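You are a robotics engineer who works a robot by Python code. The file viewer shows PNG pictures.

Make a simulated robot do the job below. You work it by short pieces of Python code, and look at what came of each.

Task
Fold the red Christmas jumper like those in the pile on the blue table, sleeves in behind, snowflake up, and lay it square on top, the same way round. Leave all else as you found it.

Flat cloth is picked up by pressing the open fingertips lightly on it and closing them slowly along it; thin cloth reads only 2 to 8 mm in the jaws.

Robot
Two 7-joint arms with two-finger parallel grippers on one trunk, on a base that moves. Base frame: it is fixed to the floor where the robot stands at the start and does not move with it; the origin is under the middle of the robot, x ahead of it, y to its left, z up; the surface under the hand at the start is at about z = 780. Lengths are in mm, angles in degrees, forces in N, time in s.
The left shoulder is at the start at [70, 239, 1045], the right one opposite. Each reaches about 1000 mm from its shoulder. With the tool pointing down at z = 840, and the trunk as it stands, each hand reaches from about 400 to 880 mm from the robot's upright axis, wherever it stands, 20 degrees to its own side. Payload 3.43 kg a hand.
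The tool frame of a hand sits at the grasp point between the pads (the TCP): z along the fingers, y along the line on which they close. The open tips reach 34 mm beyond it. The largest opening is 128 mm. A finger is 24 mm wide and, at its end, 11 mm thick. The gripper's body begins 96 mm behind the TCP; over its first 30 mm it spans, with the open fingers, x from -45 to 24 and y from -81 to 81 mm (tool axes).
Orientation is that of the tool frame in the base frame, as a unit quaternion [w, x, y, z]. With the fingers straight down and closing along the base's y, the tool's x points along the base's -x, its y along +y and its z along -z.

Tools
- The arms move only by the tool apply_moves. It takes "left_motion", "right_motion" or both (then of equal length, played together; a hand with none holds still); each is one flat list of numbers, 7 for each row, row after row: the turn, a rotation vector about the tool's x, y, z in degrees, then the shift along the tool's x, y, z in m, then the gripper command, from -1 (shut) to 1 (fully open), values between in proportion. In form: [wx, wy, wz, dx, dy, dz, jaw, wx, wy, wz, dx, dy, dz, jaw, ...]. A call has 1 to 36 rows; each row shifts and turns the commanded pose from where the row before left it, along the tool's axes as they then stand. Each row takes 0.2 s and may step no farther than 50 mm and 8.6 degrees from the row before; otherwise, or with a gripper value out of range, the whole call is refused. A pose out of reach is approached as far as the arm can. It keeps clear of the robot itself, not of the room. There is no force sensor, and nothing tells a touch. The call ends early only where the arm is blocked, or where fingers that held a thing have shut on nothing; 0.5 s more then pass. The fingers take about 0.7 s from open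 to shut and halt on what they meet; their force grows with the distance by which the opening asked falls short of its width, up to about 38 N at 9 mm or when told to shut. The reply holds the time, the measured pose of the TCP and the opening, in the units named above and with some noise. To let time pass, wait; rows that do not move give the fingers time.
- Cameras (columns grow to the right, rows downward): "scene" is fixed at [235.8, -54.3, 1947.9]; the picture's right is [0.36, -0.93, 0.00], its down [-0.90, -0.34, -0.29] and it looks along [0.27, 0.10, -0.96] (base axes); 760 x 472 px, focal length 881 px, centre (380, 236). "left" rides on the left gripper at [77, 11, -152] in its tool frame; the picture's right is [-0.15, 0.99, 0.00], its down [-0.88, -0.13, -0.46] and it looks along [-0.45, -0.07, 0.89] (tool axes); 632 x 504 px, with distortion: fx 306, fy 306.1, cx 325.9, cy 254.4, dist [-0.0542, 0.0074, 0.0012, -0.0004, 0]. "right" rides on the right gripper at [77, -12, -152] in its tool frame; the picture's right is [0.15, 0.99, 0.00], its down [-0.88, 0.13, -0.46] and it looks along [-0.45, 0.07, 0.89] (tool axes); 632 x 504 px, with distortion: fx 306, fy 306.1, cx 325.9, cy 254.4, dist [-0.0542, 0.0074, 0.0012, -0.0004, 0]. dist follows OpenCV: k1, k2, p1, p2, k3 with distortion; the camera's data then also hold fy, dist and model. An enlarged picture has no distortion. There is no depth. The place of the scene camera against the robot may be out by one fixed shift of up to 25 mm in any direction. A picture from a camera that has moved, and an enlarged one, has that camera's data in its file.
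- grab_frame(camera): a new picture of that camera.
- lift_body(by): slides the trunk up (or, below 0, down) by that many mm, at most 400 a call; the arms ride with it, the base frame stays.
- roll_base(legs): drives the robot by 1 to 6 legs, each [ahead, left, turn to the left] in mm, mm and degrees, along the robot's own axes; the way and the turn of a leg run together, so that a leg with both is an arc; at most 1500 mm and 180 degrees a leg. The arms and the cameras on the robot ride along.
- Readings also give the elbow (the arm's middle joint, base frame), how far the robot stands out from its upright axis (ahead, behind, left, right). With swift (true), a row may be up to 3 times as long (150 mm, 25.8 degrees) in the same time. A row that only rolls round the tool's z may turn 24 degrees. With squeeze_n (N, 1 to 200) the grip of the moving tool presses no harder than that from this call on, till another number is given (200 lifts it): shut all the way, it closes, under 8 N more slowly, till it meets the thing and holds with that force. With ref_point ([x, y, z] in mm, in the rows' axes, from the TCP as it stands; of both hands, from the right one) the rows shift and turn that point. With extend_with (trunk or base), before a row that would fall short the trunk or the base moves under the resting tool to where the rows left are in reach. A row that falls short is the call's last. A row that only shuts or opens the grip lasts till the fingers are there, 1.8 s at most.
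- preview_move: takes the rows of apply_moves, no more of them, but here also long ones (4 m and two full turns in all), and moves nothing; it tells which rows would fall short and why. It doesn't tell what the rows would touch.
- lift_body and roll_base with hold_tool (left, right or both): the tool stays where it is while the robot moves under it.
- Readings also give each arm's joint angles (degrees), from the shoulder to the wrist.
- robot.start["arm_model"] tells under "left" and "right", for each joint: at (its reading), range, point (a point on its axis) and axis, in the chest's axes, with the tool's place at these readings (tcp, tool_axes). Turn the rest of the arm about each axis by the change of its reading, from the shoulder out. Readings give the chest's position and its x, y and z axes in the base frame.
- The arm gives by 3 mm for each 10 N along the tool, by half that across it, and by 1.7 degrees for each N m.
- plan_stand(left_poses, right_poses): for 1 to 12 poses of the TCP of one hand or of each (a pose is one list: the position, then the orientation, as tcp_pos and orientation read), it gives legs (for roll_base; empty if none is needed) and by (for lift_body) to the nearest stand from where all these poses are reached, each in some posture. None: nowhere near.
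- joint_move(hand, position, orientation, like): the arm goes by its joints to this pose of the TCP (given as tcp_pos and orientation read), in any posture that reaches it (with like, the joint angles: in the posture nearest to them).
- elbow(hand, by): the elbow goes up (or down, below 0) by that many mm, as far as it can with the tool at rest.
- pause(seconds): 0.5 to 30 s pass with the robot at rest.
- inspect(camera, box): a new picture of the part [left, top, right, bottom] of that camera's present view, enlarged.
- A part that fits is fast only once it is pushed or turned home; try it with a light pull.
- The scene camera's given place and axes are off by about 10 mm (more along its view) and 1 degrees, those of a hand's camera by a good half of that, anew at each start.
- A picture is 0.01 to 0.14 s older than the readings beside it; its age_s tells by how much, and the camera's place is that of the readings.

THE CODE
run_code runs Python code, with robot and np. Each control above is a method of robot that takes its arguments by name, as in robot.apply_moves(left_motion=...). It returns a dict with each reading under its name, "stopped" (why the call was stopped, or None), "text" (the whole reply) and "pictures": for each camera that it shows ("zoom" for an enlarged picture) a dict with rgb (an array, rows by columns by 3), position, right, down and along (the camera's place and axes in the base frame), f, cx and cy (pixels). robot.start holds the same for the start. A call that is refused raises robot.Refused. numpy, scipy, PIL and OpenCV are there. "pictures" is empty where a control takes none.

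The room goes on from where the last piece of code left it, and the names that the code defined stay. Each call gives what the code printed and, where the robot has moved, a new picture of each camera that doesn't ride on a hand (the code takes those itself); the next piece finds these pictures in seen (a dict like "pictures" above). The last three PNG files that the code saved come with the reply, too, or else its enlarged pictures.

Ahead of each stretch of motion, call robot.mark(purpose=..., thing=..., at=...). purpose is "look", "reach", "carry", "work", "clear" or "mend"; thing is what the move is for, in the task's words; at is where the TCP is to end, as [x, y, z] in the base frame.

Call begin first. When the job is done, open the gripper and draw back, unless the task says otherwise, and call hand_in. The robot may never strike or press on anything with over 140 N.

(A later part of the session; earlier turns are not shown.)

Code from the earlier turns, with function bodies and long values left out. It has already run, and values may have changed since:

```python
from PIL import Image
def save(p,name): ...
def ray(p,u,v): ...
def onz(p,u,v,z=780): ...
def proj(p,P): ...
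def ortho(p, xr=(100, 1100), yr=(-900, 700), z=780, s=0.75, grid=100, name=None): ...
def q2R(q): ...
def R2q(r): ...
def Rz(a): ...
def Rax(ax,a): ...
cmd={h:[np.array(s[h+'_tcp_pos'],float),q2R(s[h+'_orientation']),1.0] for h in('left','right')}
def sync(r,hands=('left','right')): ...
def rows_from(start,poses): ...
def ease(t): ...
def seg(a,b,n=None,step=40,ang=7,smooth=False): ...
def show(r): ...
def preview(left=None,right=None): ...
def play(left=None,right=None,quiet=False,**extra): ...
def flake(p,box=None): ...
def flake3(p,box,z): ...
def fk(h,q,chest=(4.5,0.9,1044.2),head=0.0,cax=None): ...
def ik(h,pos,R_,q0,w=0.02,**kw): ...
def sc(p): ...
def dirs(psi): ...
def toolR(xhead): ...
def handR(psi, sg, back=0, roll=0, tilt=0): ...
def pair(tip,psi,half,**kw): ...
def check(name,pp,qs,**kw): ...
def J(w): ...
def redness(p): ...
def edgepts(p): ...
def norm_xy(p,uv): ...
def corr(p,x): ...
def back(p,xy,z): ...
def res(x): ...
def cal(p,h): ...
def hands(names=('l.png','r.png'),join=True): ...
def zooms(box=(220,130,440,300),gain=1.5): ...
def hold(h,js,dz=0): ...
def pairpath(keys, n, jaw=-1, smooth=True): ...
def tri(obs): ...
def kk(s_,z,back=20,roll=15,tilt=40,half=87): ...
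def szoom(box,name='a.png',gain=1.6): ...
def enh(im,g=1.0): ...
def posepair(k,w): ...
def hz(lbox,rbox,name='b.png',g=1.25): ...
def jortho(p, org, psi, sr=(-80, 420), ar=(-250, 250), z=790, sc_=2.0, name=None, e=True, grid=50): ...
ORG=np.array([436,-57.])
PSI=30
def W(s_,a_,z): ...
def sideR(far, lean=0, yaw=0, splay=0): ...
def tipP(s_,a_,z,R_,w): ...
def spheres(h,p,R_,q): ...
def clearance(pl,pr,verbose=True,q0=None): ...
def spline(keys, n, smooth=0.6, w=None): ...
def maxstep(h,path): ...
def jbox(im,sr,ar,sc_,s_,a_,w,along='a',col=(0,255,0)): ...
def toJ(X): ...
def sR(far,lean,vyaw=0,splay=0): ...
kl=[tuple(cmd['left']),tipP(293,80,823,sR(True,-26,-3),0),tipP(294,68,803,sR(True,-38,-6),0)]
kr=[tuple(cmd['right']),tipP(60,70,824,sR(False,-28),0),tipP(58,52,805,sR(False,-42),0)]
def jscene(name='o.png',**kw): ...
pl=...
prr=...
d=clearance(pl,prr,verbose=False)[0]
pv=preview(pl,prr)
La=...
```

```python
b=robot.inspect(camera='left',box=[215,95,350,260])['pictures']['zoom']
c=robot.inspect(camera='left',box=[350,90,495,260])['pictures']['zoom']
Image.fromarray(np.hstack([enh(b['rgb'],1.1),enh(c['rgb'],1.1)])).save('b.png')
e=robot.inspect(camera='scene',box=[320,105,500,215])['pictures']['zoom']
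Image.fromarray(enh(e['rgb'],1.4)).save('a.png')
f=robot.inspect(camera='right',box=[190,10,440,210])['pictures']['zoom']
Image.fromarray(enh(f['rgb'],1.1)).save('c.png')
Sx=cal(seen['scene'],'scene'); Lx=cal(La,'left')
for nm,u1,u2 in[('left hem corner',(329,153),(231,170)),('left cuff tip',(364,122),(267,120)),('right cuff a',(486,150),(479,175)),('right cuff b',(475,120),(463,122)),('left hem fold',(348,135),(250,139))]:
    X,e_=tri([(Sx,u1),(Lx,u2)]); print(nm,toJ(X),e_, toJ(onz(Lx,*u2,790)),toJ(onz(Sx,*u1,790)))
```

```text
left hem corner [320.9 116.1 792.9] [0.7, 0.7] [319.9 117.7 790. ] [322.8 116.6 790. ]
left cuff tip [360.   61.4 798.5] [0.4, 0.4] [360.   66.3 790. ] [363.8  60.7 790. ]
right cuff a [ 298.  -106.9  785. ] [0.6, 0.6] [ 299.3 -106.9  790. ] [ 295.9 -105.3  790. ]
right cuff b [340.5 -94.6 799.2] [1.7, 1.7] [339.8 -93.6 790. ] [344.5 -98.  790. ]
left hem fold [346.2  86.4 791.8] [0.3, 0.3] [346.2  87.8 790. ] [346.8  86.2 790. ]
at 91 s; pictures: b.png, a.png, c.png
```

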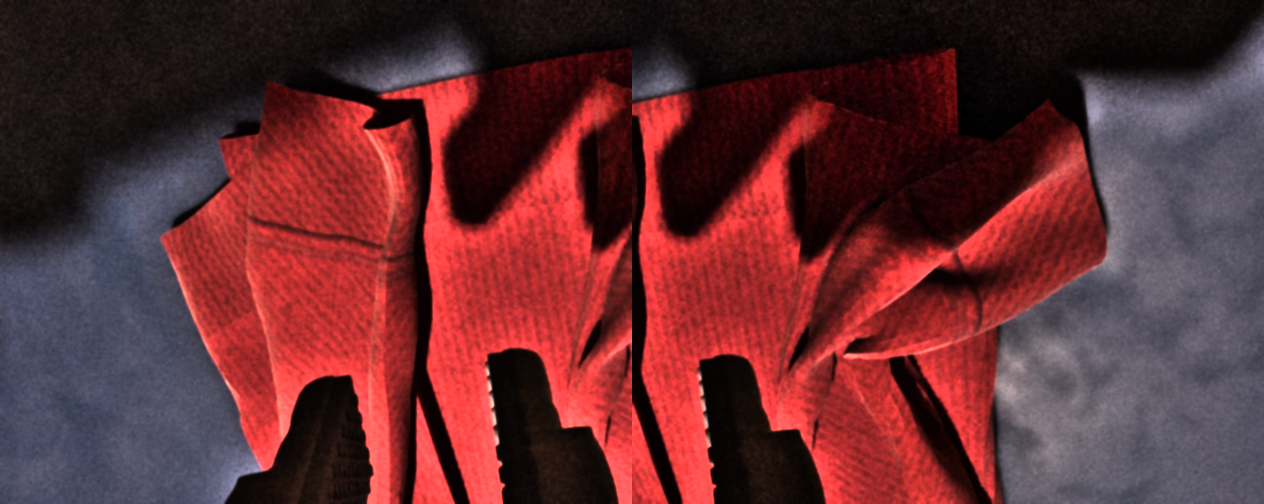

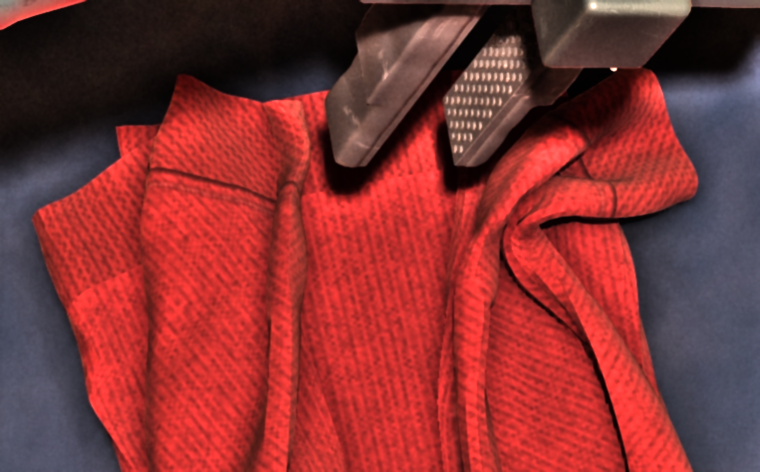

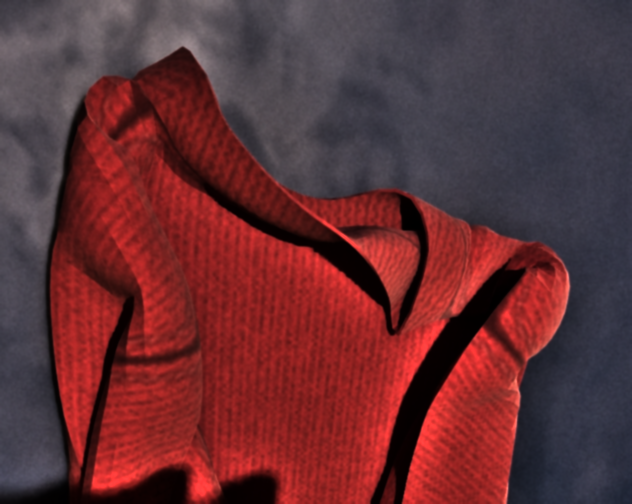

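```python
e=robot.inspect(camera='scene',box=[370,330,525,420])['pictures']['zoom']
Image.fromarray(enh(e['rgb'],1.4)).save('a.png'); Se=cal(e,'scene'); Rf=cal(f,'right')
a=jortho(Se,ORG,PSI,sr=(-75,50),ar=(-100,110),z=795,sc_=4,grid=25)
b=jortho(Rf,ORG,PSI,sr=(-75,50),ar=(-100,110),z=795,sc_=4,grid=25)
Image.fromarray(np.vstack([a,b])).save('o.png')
```

```text
at 91 s; pictures: a.png, o.png
```

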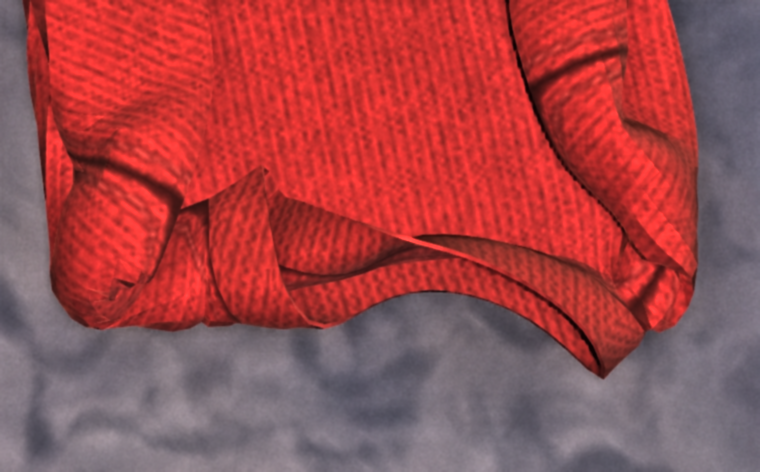

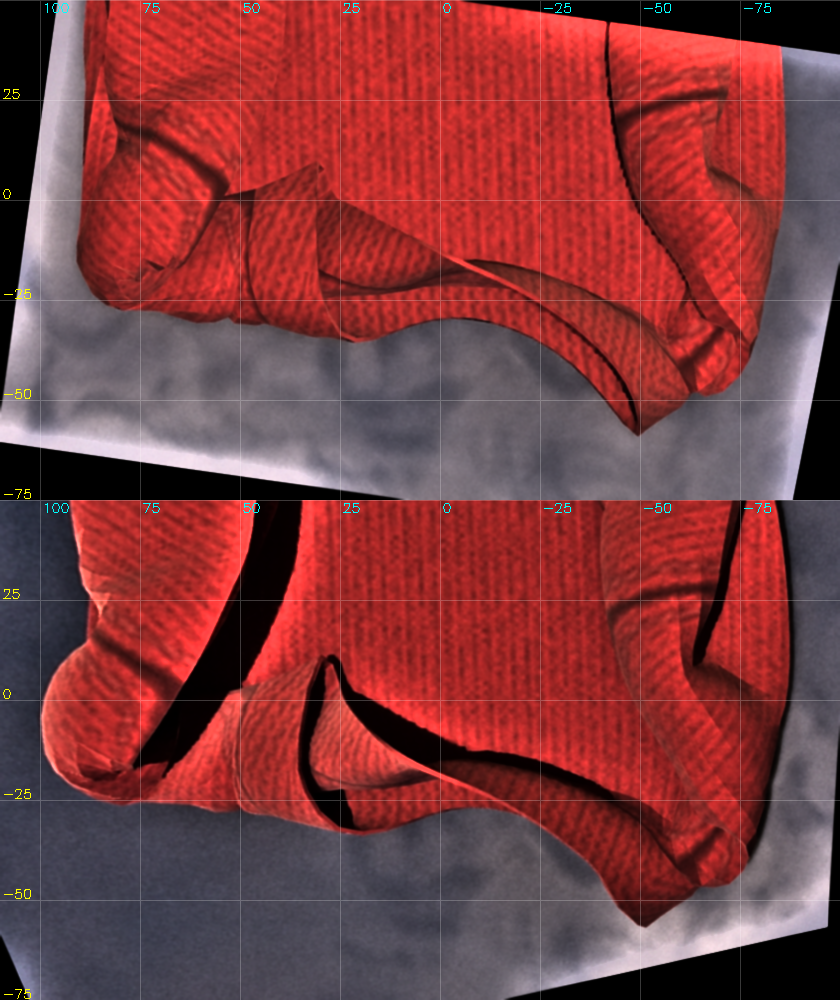

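```python
RL=sR(True,4); RR=sR(False,0)
gl=tipP(303,107,784.0,RL,26); gr=tipP(-6,33,790,RR,28)
kl=[tuple(cmd['left']),tipP(300,80,850,sR(True,-3),27),tipP(303,107,815,RL,26),gl]
kr=[tuple(cmd['right']),tipP(10,18,852,sR(False,-6),28),tipP(-6,33,820,RR,28),gr]
pl=spline(kl,10,w=[4,2.5,2]); prr=spline(kr,10,w=[4,2.5,2]); print(maxstep('left',pl),maxstep('right',prr))
d,q=clearance(pl,prr,verbose=False); print(d,q[0].round(),q[1].round())
clearance([tipP(310,58,803,sR(True,-38),0)],[tipP(-56,38,795,sR(False,0),0)],q0=q)
pv=preview(pl,prr)
if 'every row is in reach' in pv['text'] and d>25:
    robot.mark(purpose='mend',thing="the red jumper's stray hem corner and turned-over collar",at=[float(x) for x in gl[0]])
    play(pl,prr); print(gl[0],gr[0])
    La,Rb=hands(); zooms((200,110,460,310),1.6);
```

```text
(np.float64(23.099999999999998), np.float64(3.9)) (np.float64(19.3), np.float64(4.1))
120.73851816710862 [ 103.   36. -108.   96.  100.  -74.  -93.] [ 102.   20. -100.  128.   95.  -79.   76.]
0 gap 154 err [0. 0.] [  98.   -0. -117.   48.  103. -112. -108.] [103.  21. -99. 137.  95. -78.  84.] low 856
every row is in reach
left [643.2, 189.6, 818.3] [0.033, 0.965, 0.259, 0.009] w 28.1 J [102.6, 36.2, -107.3, 96.6, 99.0, -75.2, -91.9] elb [427.0, 467.0, 1115.0]
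right [413.7, -30.1, 824.4] [-0.002, -0.258, 0.966, 0.002] w 28.2 J [102.3, 20.2, -100.0, 128.7, 95.5, -78.2, 77.1] elb [475.0, -357.0, 1127.0]
t 94.3 stopped None base [-0.6, 1.4, -0.2] chest [4.5, 0.7, 1044.1]
[643.71983729 189.21868807 817.91717771] [414.30384758 -31.42116168 824.        ]
at 94 s; pictures: scene, hands.png, zooms.png
```

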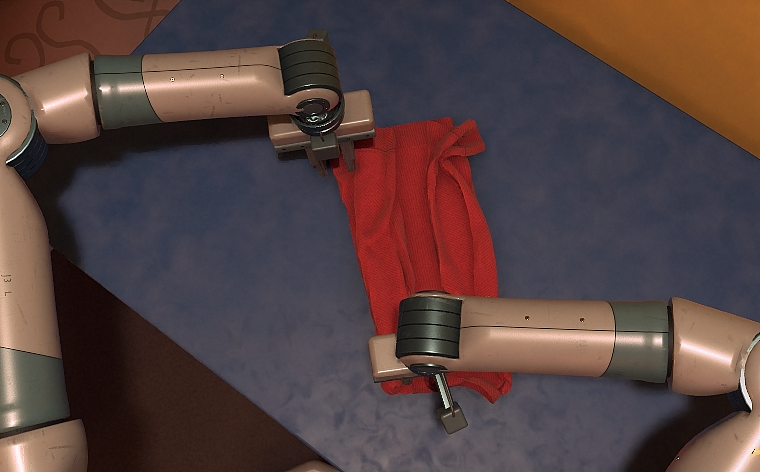

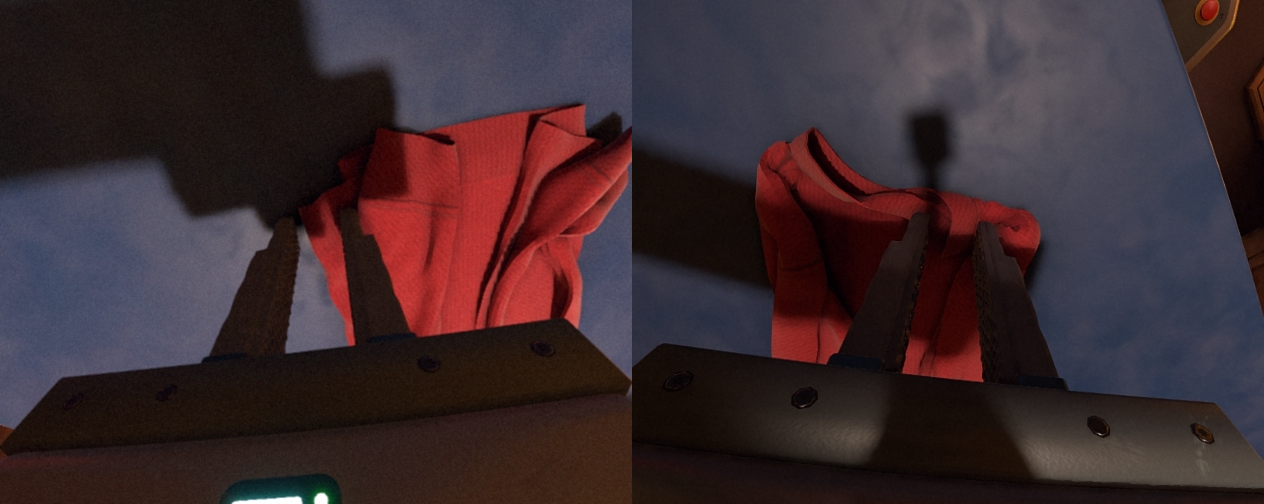

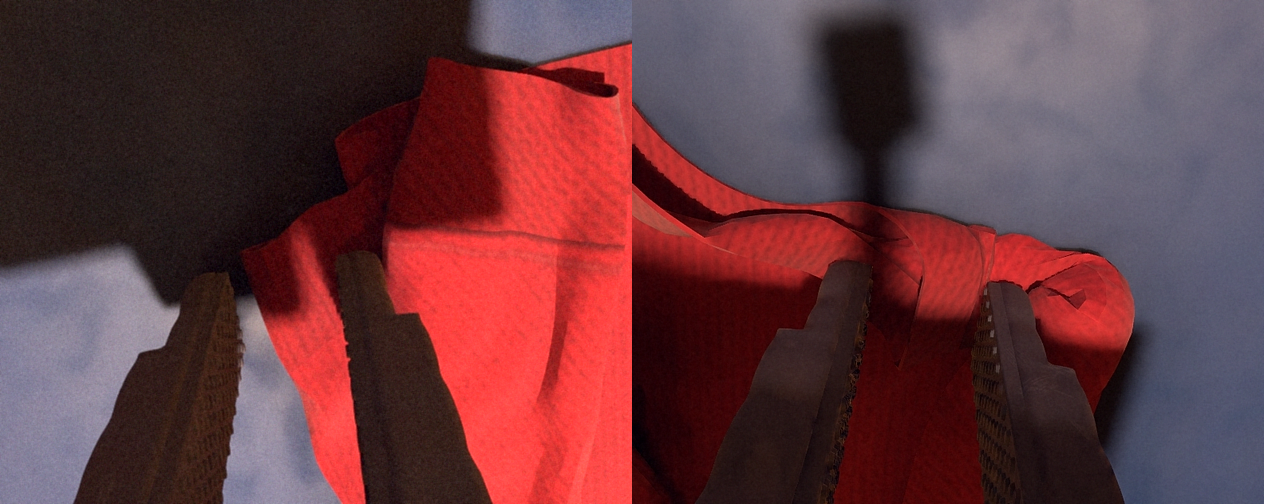

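```python
n=4
pl=[tipP(303,107-5*(i+1)/n,783.0,RL,26-(26-5)*(i+1)/n) for i in range(n)]+[tipP(303,101.5,783,RL,0)]
prr=[tipP(-6,33+4*(i+1)/n,789.5,RR,28-(28-5)*(i+1)/n) for i in range(n)]+[tipP(-6,37.5,789.7,RR,0)]
r=play(pl,prr)
if r['left_grip_width']>1 and r['right_grip_width']>1:
    pl=spline([tuple(cmd['left']),tipP(304,100,800,sR(True,-2),0),tipP(308,86,820,sR(True,-14,-5),0)],4)
    prr=spline([tuple(cmd['right']),tipP(-14,37,802,RR,0),tipP(-32,37,808,RR,0)],4)
    play(pl,prr)
La,Rb=hands(); zooms((200,90,460,290),1.6);
```

```text
left [645.6, 183.5, 817.6] [0.033, 0.965, 0.259, 0.012] w 2.4 J [102.8, 35.3, -107.9, 96.2, 99.0, -74.6, -91.5] elb [431.0, 462.0, 1117.0]
right [412.2, -26.9, 823.8] [0.001, -0.257, 0.966, 0.001] w 1.7 J [102.2, 19.6, -100.1, 128.8, 95.0, -78.1, 77.8] elb [476.0, -353.0, 1127.0]
t 96.0 stopped None base [-0.6, 1.4, -0.2] chest [4.5, 0.7, 1044.9]
left [662.4, 163.2, 854.2] [-0.118, 0.969, 0.214, -0.026] w 2.4 J [106.2, 21.2, -111.1, 81.3, 105.0, -91.5, -99.5] elb [467.0, 366.0, 1148.0]
right [390.0, -40.9, 842.2] [0.001, -0.257, 0.966, 0.002] w 1.7 J [104.3, 21.1, -98.3, 133.3, 97.3, -78.6, 80.7] elb [470.0, -364.0, 1142.0]
t 97.5 stopped None base [-0.6, 1.4, -0.2] chest [4.8, 0.3, 1044.2]
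at 98 s; pictures: scene, hands.png, zooms.png
```

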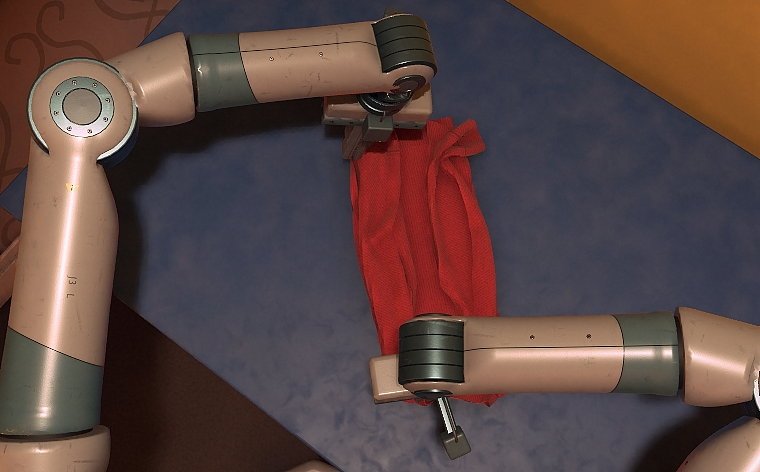

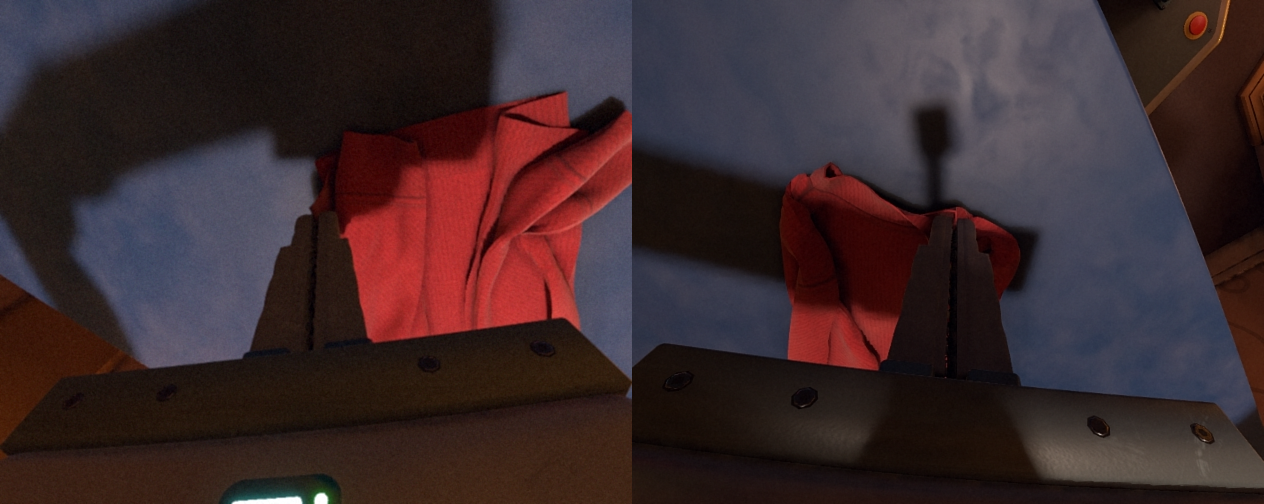

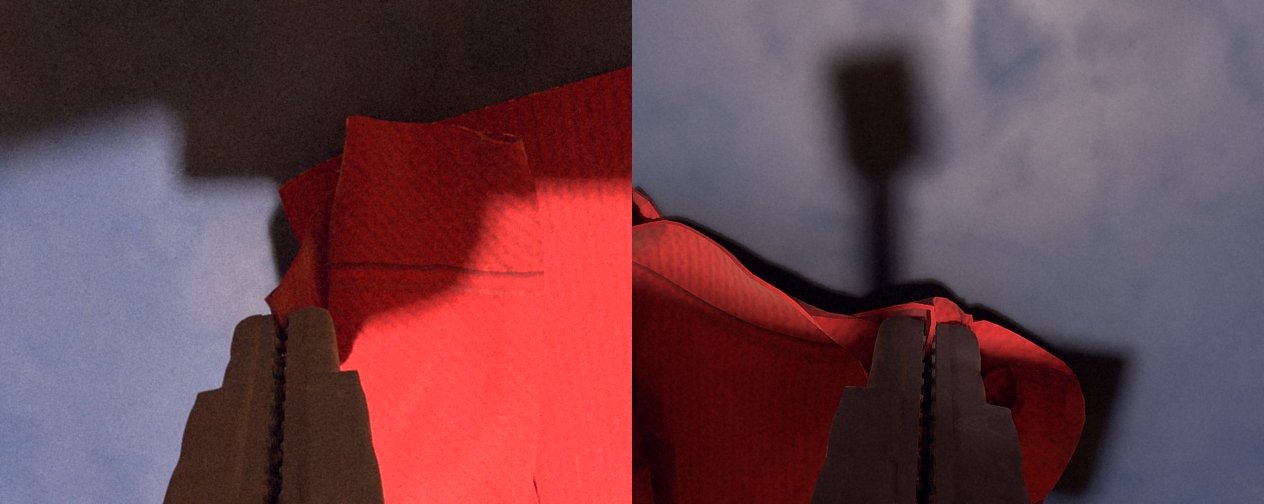

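```python
def sRs(far,lean,vyaw=0,splay=0): return Rz(vyaw)*sideR(far,lean,0,splay)
pl=[tipP(312,74,819,sR(True,-21,-6),0),tipP(316,62,813,sR(True,-28,-7),0),tipP(319,54,806,sR(True,-34,-8),0),tipP(320,50,801,sR(True,-39,-8),0),tipP(320,48,804,sR(True,-40,-8),15),tipP(320,46,804,sR(True,-40,-8),15),tipP(320,34,805,sR(True,-40,-8),15),tipP(320,20,811,sR(True,-36,-6),15),tipP(320,10,830,sR(True,-29,-2),20),tipP(320,0,855,sR(True,-22,2),26)]
prr=[tipP(-42,37,808,sRs(False,0,0,3),0),tipP(-52,37,805,sRs(False,0,0,6),0),tipP(-60,37,801,sRs(False,0,0,8),0),tipP(-65,37,798,sRs(False,0,0,9),0),tipP(-66,37,798,sRs(False,0,0,9),16),tipP(-67,37,798,sRs(False,0,0,9),16),tipP(-71,37,802,sRs(False,0,0,8),16),tipP(-74,35,815,sRs(False,0,-3,6),16),tipP(-70,22,840,sRs(False,0,-8,3),20),tipP(-60,0,865,sRs(False,0,-14,0),26)]
print(maxstep('left',pl),maxstep('right',prr))
d,q=clearance(pl,prr); 
pv=preview(pl,prr)
```

```text
(np.float64(27.5), np.float64(8.1)) (np.float64(35.5), np.float64(6.7))
0 gap 231 err [0. 0.] [ 105.   14. -113.   72.  105.  -97. -103.] [104.  22. -98. 137.  94. -78.  84.] low 910
1 gap 230 err [0. 0.] [ 103.    8. -116.   63.  104. -102. -107.] [104.  23. -99. 141.  90. -78.  88.] low 889
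2 gap 208 err [0.  7.5] [ 101.    2. -118.   55.  103. -106. -111.] [103.  23. -98. 142.  88. -79.  89.] low 869
3 gap 187 err [ 0.  14.4] [  98.   -2. -120.   48.  102. -110. -115.] [100.  23. -96. 142.  88. -82.  89.] low 852
4 gap 180 err [ 0.  15.1] [  98.   -3. -121.   46.  102. -111. -116.] [ 98.  23. -93. 142.  88. -84.  89.] low 852
5 gap 178 err [ 0.  15.8] [  98.   -4. -121.   45.  102. -111. -116.] [ 95.  23. -90. 142.  88. -88.  89.] low 852
6 gap 161 err [ 0. 15.] [  97.   -6. -121.   40.  101. -111. -119.] [ 93.  23. -87. 142.  89. -91.  89.] low 853
7 gap 153 err [0.  9.6] [  97.   -6. -119.   38.  103. -110. -118.] [ 92.  23. -84. 142.  93. -93.  92.] low 869
8 gap 164 err [0. 0.] [ 100.   -3. -116.   41.  106. -108. -113.] [ 95.  25. -81. 141.  98. -93.  94.] low 904
9 gap 182 err [0. 0.] [ 103.    0. -113.   45.  108. -105. -108.] [ 97.  28. -80. 135. 104. -95.  92.] low 944
right hand would fall short: row 4 (row 4: joint 4 at its end (1 is at the shoulder); short by 7.0 mm and 1.0 degrees; another posture of the arm reaches the last pose; with extend_with the robot looks for a place from which the rows are in reach)
at 98 s; pictures: scene
```

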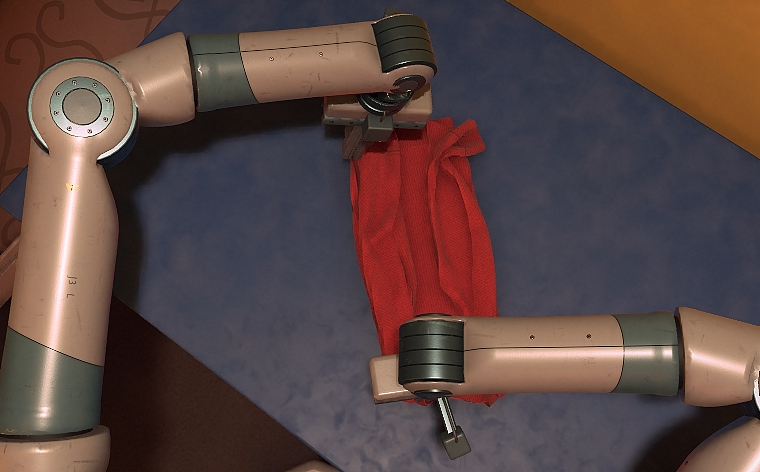

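```python
prr=[tipP(-42,37,808,sRs(False,0,0,1),0),tipP(-52,37,805,sRs(False,0,0,2),0),tipP(-60,37,801,sRs(False,0,0,3),0),tipP(-66,37,798,sRs(False,0,0,3),0),tipP(-67,37,798,sRs(False,0,0,3),16),tipP(-68,37,798,sRs(False,0,0,3),16),tipP(-72,37,802,sRs(False,0,0,2),16),tipP(-74,35,815,sRs(False,0,-3,1),16),tipP(-70,22,840,sRs(False,0,-9,0),20),tipP(-60,0,865,sRs(False,0,-16,0),26)]
d,q=clearance(pl,prr,verbose=False); print(d)
pv=preview(pl,prr)
if 'every row is in reach' in pv['text'] and d>25:
    robot.mark(purpose='mend',thing="the red jumper's stray hem corner and turned-over collar",at=[float(x) for x in pl[3][0]])
    play(pl[:4],prr[:4],quiet=True)
    robot.mark(purpose='clear',thing="the red jumper's hem corner and collar",at=[float(x) for x in pl[-1][0]])
    play(pl[4:],prr[4:])
    La,Rb=hands(); jscene(sr=(-100,400)); hz([200,70,500,300],[170,120,470,350]);
```

```text
132.65503796431767
every row is in reach
left [719.2, 92.2, 887.2] [-0.185, 0.943, 0.271, -0.051] w 26.5 J [103.5, 1.3, -112.5, 47.1, 108.5, -104.6, -106.7] elb [490.0, 219.0, 1133.0]
right [384.3, -86.4, 899.3] [0.0, -0.123, 0.992, 0.001] w 25.7 J [110.9, 28.7, -94.7, 136.0, 106.5, -80.8, 91.2] elb [437.0, -416.0, 1182.0]
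t 101.6 stopped None base [-0.6, 1.4, -0.2] chest [4.8, -0.5, 1044.9]
at 102 s; pictures: scene, hands.png, o.png, b.png
```

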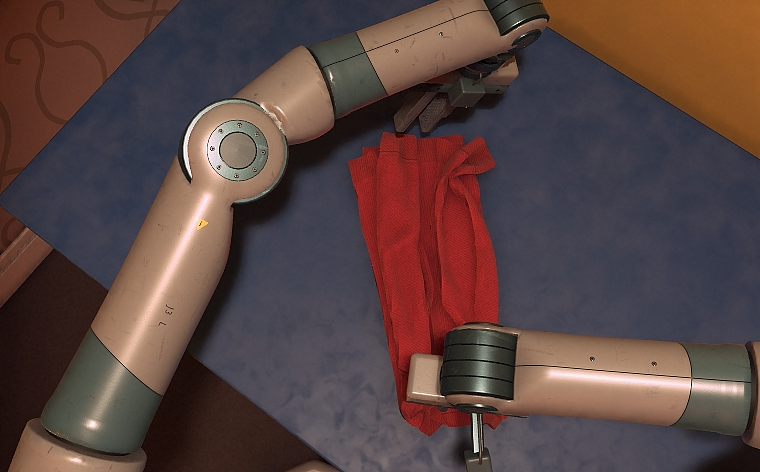

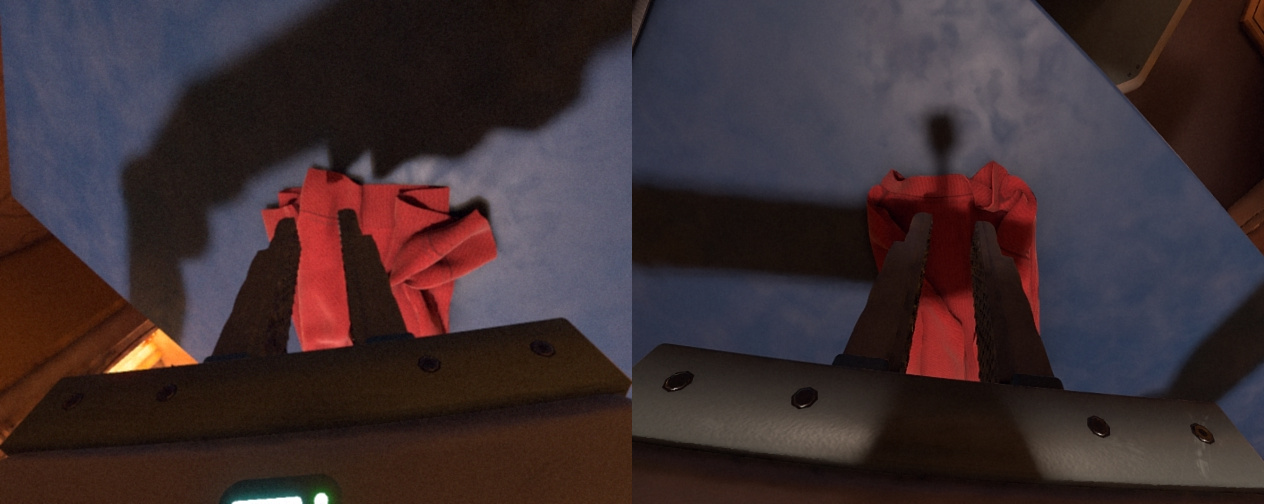

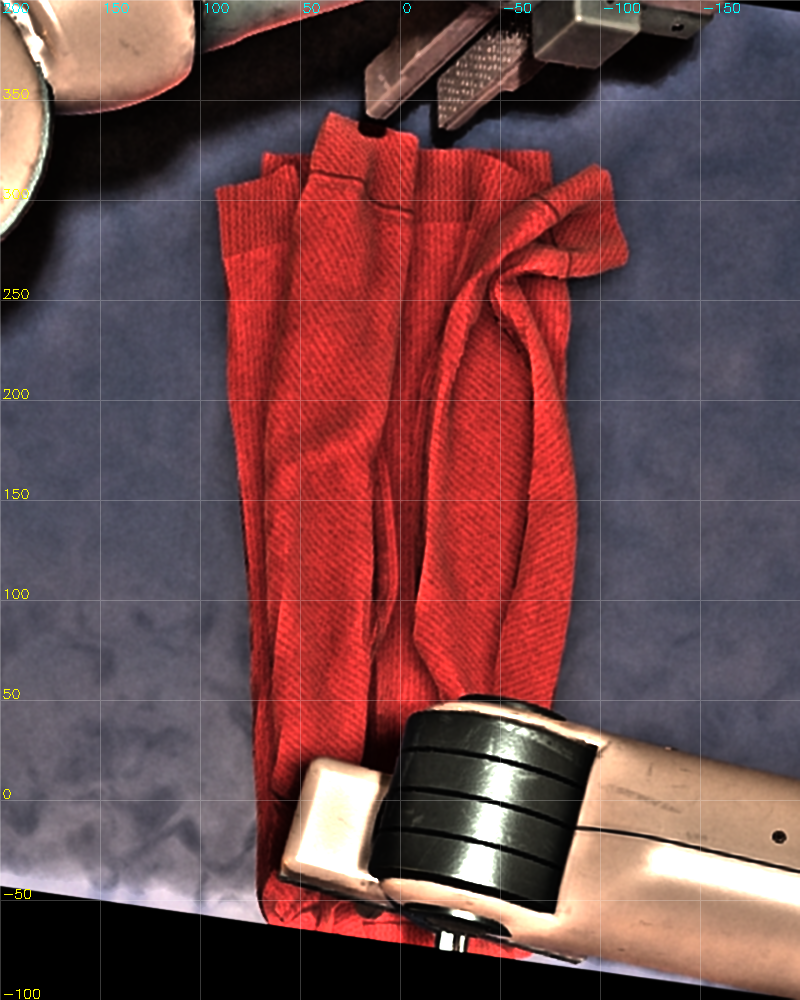

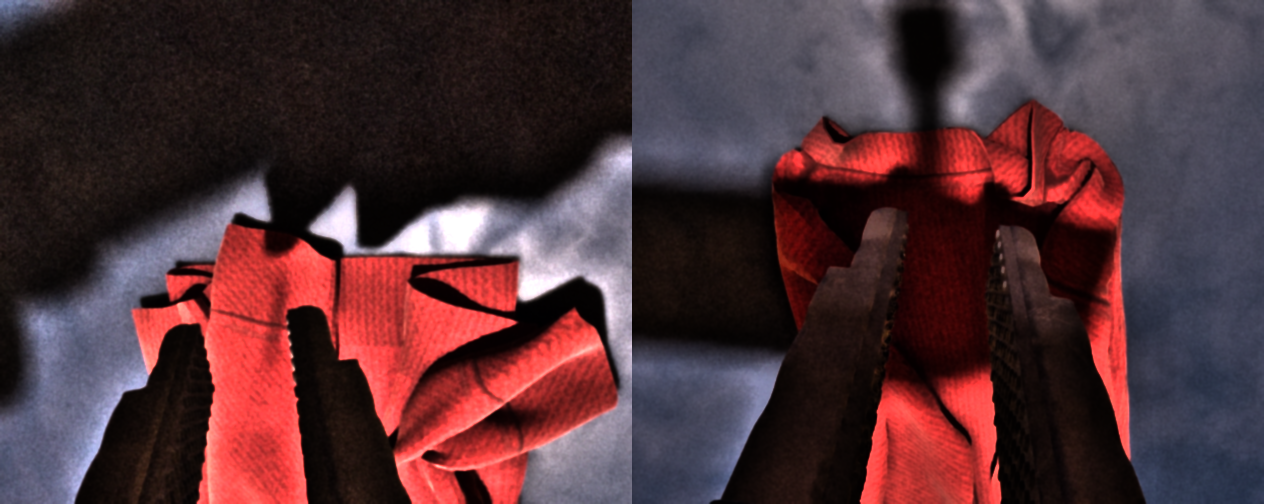

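```python
f=robot.inspect(camera='right',box=[200,130,440,360])['pictures']['zoom']
Image.fromarray(np.clip(f['rgb']*1.7,0,255).astype(np.uint8)).save('a.png')
g=robot.inspect(camera='left',box=[240,140,510,350])['pictures']['zoom']
Image.fromarray(np.clip(g['rgb']*1.2,0,255).astype(np.uint8)).save('c.png')
b=jortho(cal(f,'right'),ORG,PSI,sr=(-120,60),ar=(-120,110),z=792,sc_=3,grid=25,e=False)
a=jortho(cal(g,'left'),ORG,PSI,sr=(180,360),ar=(-120,110),z=792,sc_=3,grid=25,e=False)
Image.fromarray(np.hstack([a,np.clip(b*1.5,0,255).astype(np.uint8)])).save('o.png')
```

```text
at 102 s; pictures: a.png, c.png, o.png
```

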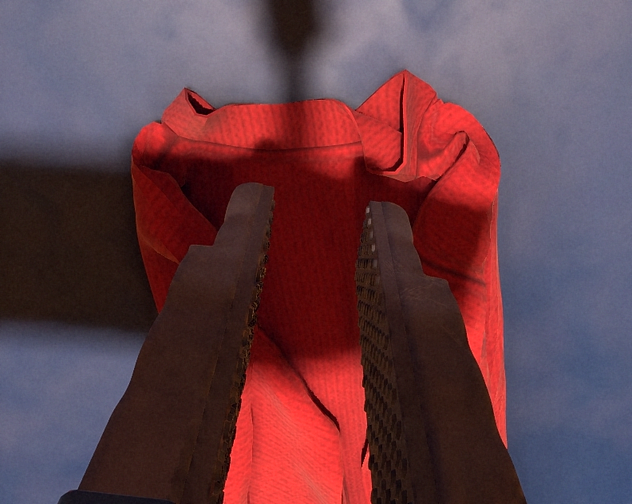

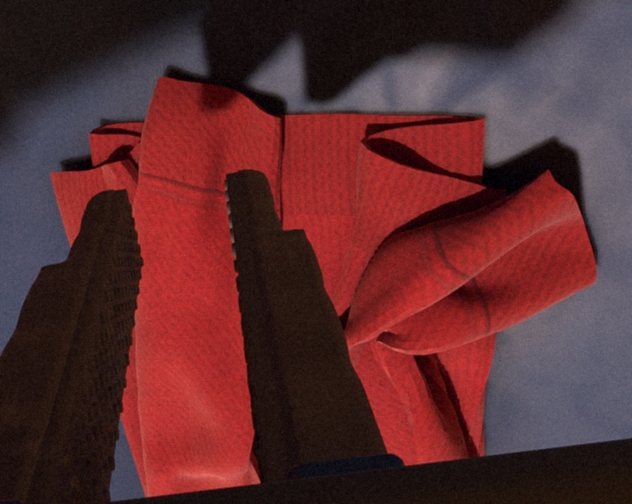

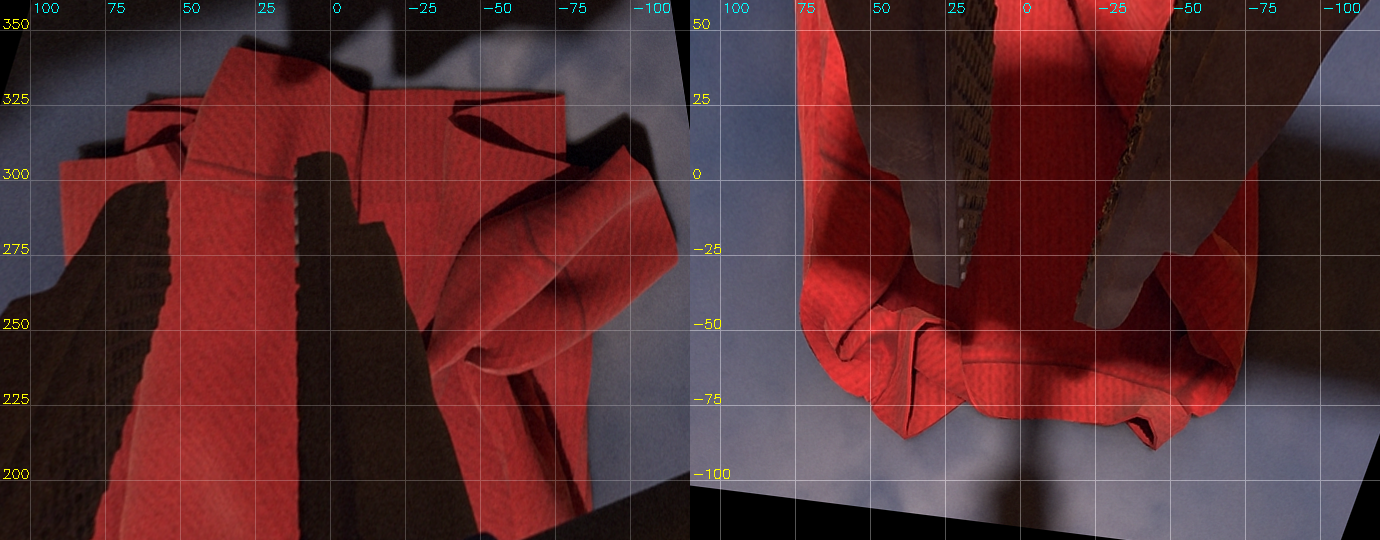

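```python
RL=toolR(PSI+36)
gl=tipP(286.5,-100.5,784.0,RL,26)
RRs=handR(PSI,-1,roll=9); RLs=handR(PSI,1,roll=9)
hr=tipP(-63,-60,835,RRs,38)
kl=[tuple(cmd['left']),tipP(298,-72,848,Rz(24)*sideR(True,-6),26),tipP(286.5,-100.5,818,RL,26),gl]
pl=spline(kl,15,w=[5,2.5,2.2]); prr=spline([tuple(cmd['right']),hr],15,smooth=0.35); print(maxstep('left',pl),maxstep('right',prr))
d,q=clearance(pl,prr,verbose=False); print(d,q[0].round(),q[1].round())
clearance([tipP(305,-42,800,handR(PSI,1,tilt=-12),0),tipP(330,-42,805,handR(PSI,1,tilt=-8),0),tipP(120,60,880,handR(PSI,1,roll=5),0),tipP(-57,60,786,RLs,0)],[hr,hr,hr,tipP(-63,-60,786,RRs,38)],q0=q)
pv=preview(pl,prr)
if 'every row is in reach' in pv['text'] and d>25:
    robot.mark(purpose='mend',thing="the red jumper's right cuff",at=[float(x) for x in gl[0]])
    play(pl,prr); print(gl[0])
    La,Rb=hands(); zooms((200,110,460,310),1.6);
```

```text
(np.float64(15.299999999999999), np.float64(4.5)) (np.float64(5.6), np.float64(8.3))
184.98582074047545 [  99.    3. -110.   57.  109.  -79.  -64.] [ 97.  44. -88. 133. 103. -84. -30.]
0 gap 227 err [0. 0.] [ 100.    9. -112.   53.  122.  -85.  -22.] [ 97.  44. -88. 133. 103. -84. -30.] low 907
1 gap 240 err [0. 0.] [ 101.    9. -113.   50.  120.  -84.  -23.] [ 97.  44. -88. 133. 103. -84. -30.] low 918
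2 gap 118 err [0. 0.] [ 120.   25. -110.  116.  110.  -69.   23.] [ 97.  44. -88. 133. 103. -84. -30.] low 956
3 gap 65 err [0. 0.] [ 110.   10. -107.  137.   86.  -63.   66.] [ 92.  44. -91. 134.  96. -82. -30.] low 907
every row is in reach
left [733.0, -1.3, 820.2] [-0.002, 0.839, 0.544, 0.001] w 25.3 J [100.1, 3.9, -109.7, 58.3, 108.5, -79.7, -63.1] elb [495.0, 238.0, 1110.0]
right [413.5, -145.2, 867.9] [-0.041, 0.863, -0.499, -0.07] w 37.7 J [97.1, 44.0, -87.4, 134.3, 103.1, -83.7, -29.6] elb [398.0, -514.0, 1088.0]
t 105.4 stopped None base [-0.6, 1.4, -0.2] chest [4.4, -1.3, 1045.0]
[ 7.34366278e+02 -7.85553080e-01  8.18000000e+02]
at 105 s; pictures: scene, hands.png, zooms.png
```

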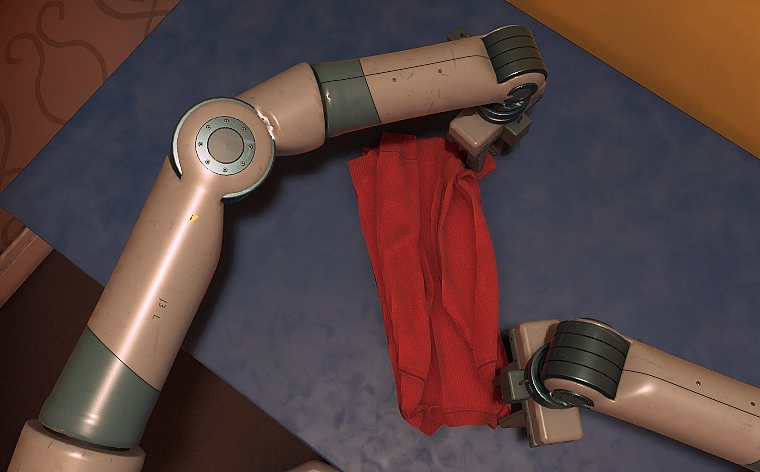

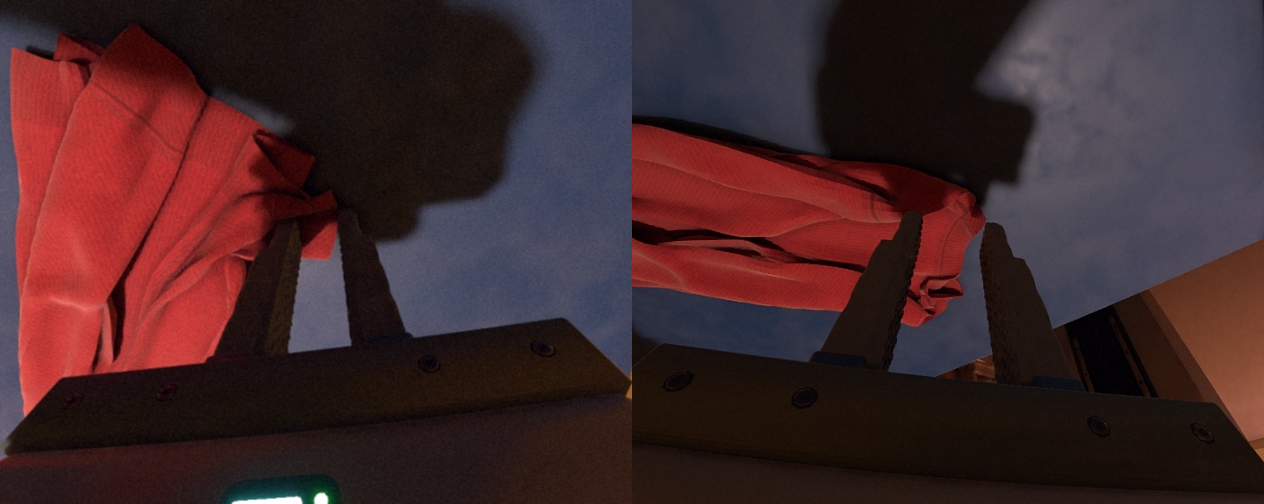

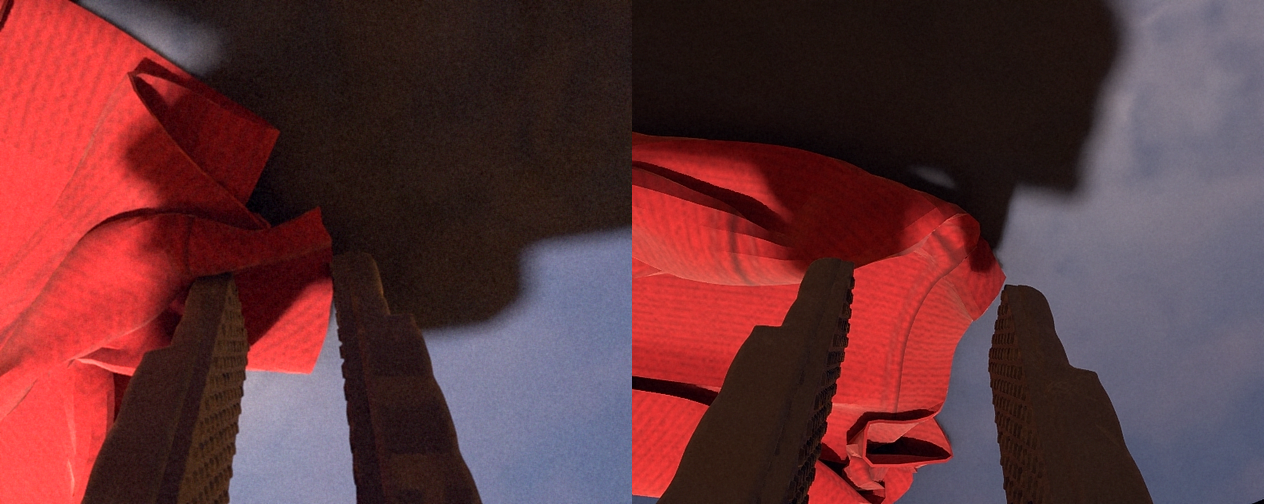

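```python
n=4
pl=[tipP(286.5+1.5*(i+1)/n,-100.5-2*(i+1)/n,783.5,RL,26-(26-5)*(i+1)/n) for i in range(n)]+[tipP(288,-102.5,783.8,RL,0)]
r=play(left=pl)
if r['left_grip_width']>1:
    pl=spline([tuple(cmd['left']),tipP(290,-96,803,toolR(PSI+42),0),tipP(297,-78,820,toolR(PSI+58),0)],4)
    play(left=pl)
La,Rb=hands(); zooms((200,90,460,290),1.6);
```

```text
left [735.3, -1.9, 818.8] [-0.001, 0.839, 0.545, 0.001] w 1.5 J [99.9, 3.7, -109.6, 57.7, 108.4, -79.5, -63.3] elb [495.0, 236.0, 1108.0]
right [413.6, -145.0, 868.0] [-0.041, 0.862, -0.5, -0.07] w 37.7 J [97.1, 44.0, -87.4, 134.3, 103.1, -83.7, -29.5] elb [398.0, -514.0, 1088.0]
t 107.9 stopped None base [-0.6, 1.4, -0.2] chest [4.7, -1.0, 1045.0]
left [730.9, 23.8, 854.9] [-0.001, 0.719, 0.695, 0.002] w 1.0 J [104.2, 7.0, -111.0, 61.8, 111.4, -80.2, -41.6] elb [489.0, 262.0, 1139.0]
right [413.6, -145.1, 868.0] [-0.041, 0.862, -0.5, -0.07] w 37.7 J [97.2, 44.0, -87.4, 134.3, 103.2, -83.7, -29.5] elb [398.0, -514.0, 1088.0]
t 109.7 stopped None base [-0.6, 1.4, -0.2] chest [4.7, -1.0, 1044.6]
at 110 s; pictures: scene, hands.png, zooms.png
```

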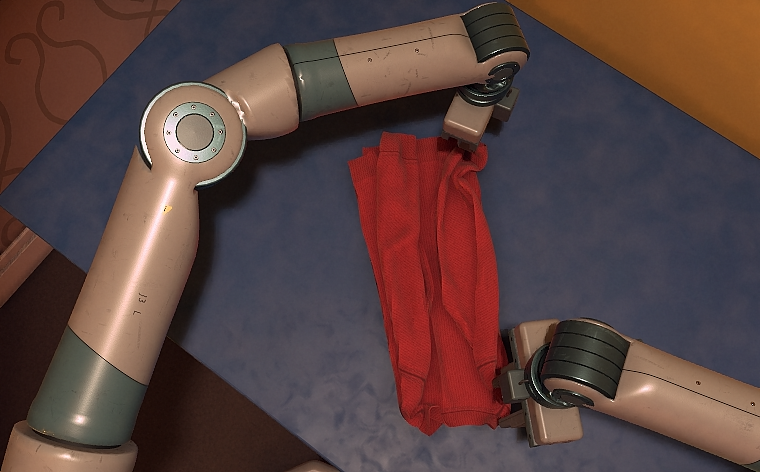

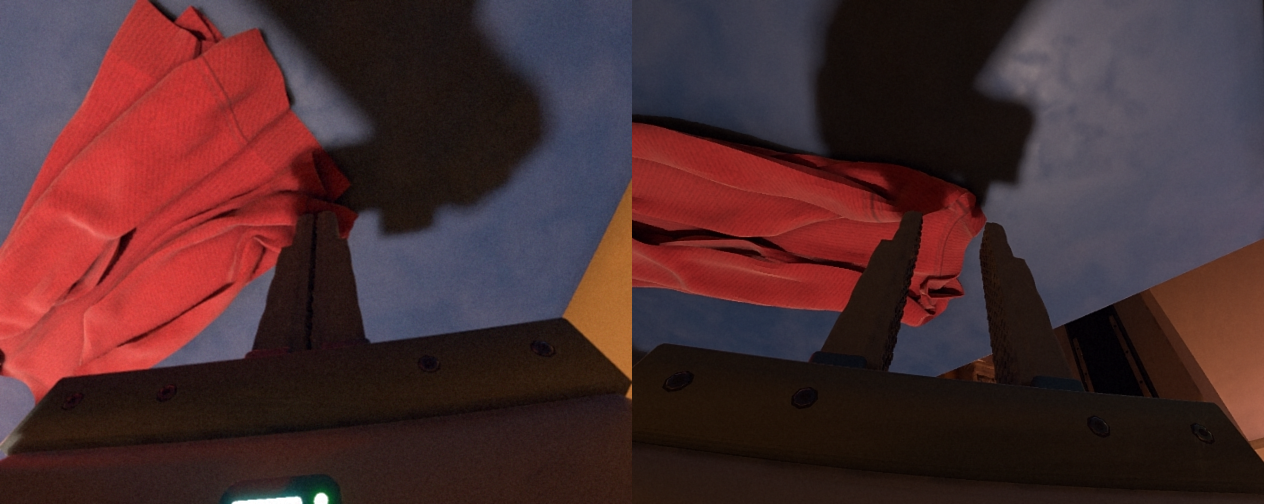

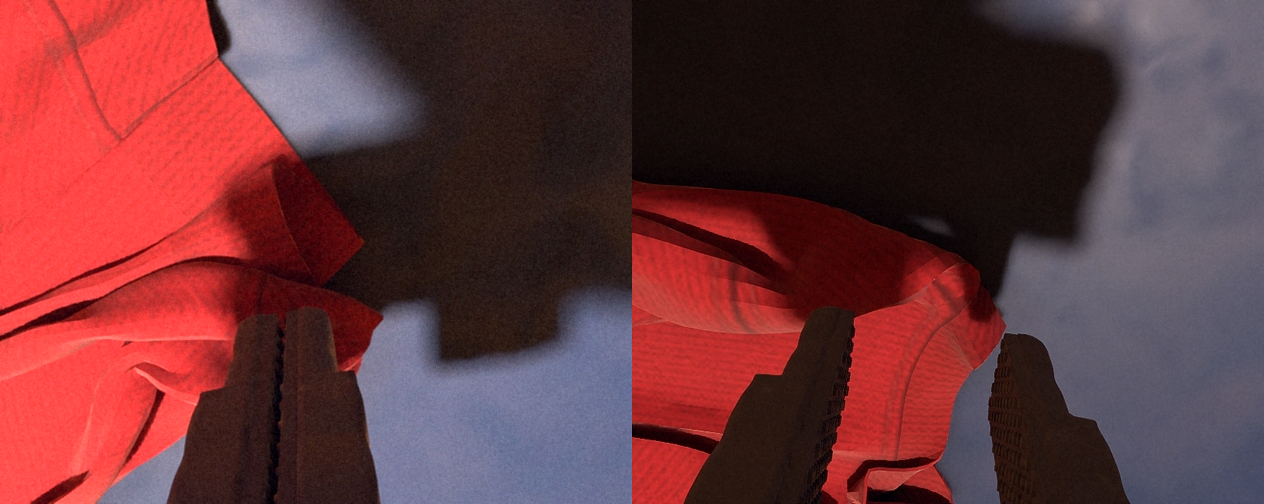

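```python
e=robot.inspect(camera='scene',box=[420,120,510,200])['pictures']['zoom']
g=robot.inspect(camera='left',box=[220,130,400,300])['pictures']['zoom']
a=jortho(cal(e,'scene'),ORG,PSI,sr=(200,350),ar=(-140,0),z=792,sc_=4,grid=25)
b=jortho(cal(g,'left'),ORG,PSI,sr=(200,350),ar=(-140,0),z=792,sc_=4,grid=25)
Image.fromarray(np.hstack([a,b])).save('o.png')
```

```text
at 110 s; pictures: o.png
```

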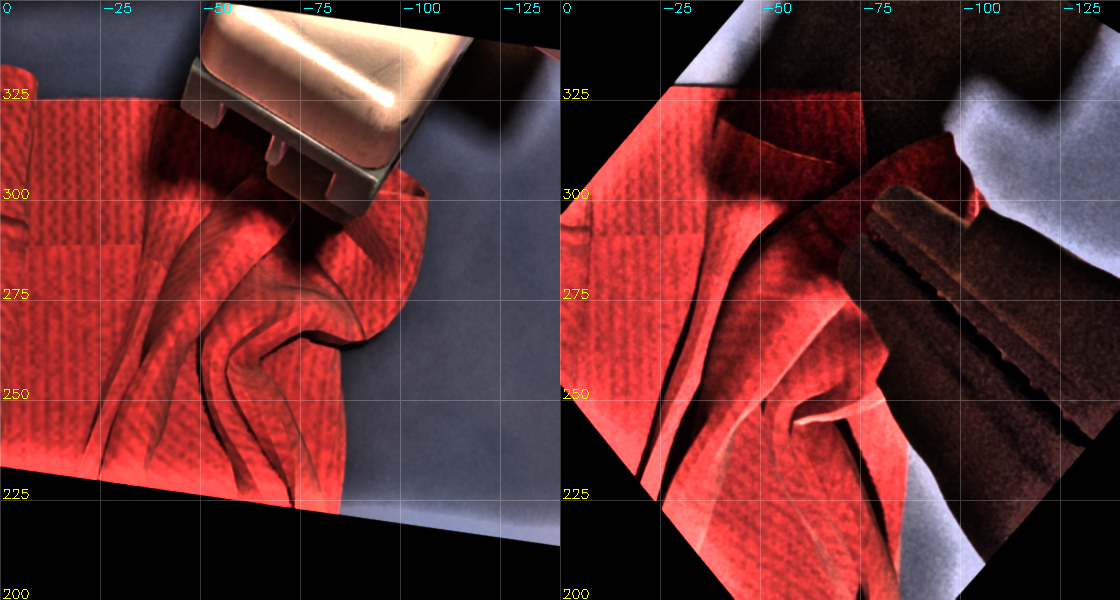

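```python
RL=toolR(PSI+120)
gl=tipP(284,-85,793,RL,56)
kl=[tuple(cmd['left']),tipP(286,-84,826,toolR(PSI+105),56),gl]
pl=spline(kl,11,w=[3,1.6],smooth=0.35); print(maxstep('left',pl))
robot.mark(purpose='mend',thing="the red jumper's right cuff",at=[float(x) for x in gl[0]])
play(left=pl); print(gl[0])
La,Rb=hands(); g=robot.inspect(camera='left',box=[200,100,460,320])['pictures']['zoom']; Image.fromarray(np.clip(g['rgb']*1.4,0,255).astype(np.uint8)).save('a.png')
```

```text
(np.float64(10.4), np.float64(7.7))
left [722.9, 10.5, 828.1] [-0.002, 0.261, 0.965, 0.001] w 55.9 J [105.5, 4.7, -118.3, 62.9, 116.8, -74.4, 20.5] elb [488.0, 246.0, 1144.0]
right [413.5, -145.1, 867.9] [-0.041, 0.862, -0.5, -0.07] w 37.7 J [97.2, 44.0, -87.4, 134.3, 103.2, -83.7, -29.5] elb [398.0, -514.0, 1087.0]
t 112.4 stopped None base [-0.6, 1.4, -0.2] chest [4.8, -1.1, 1044.2]
[724.45121467  11.38784068 827.        ]
at 112 s; pictures: scene, hands.png, a.png
```

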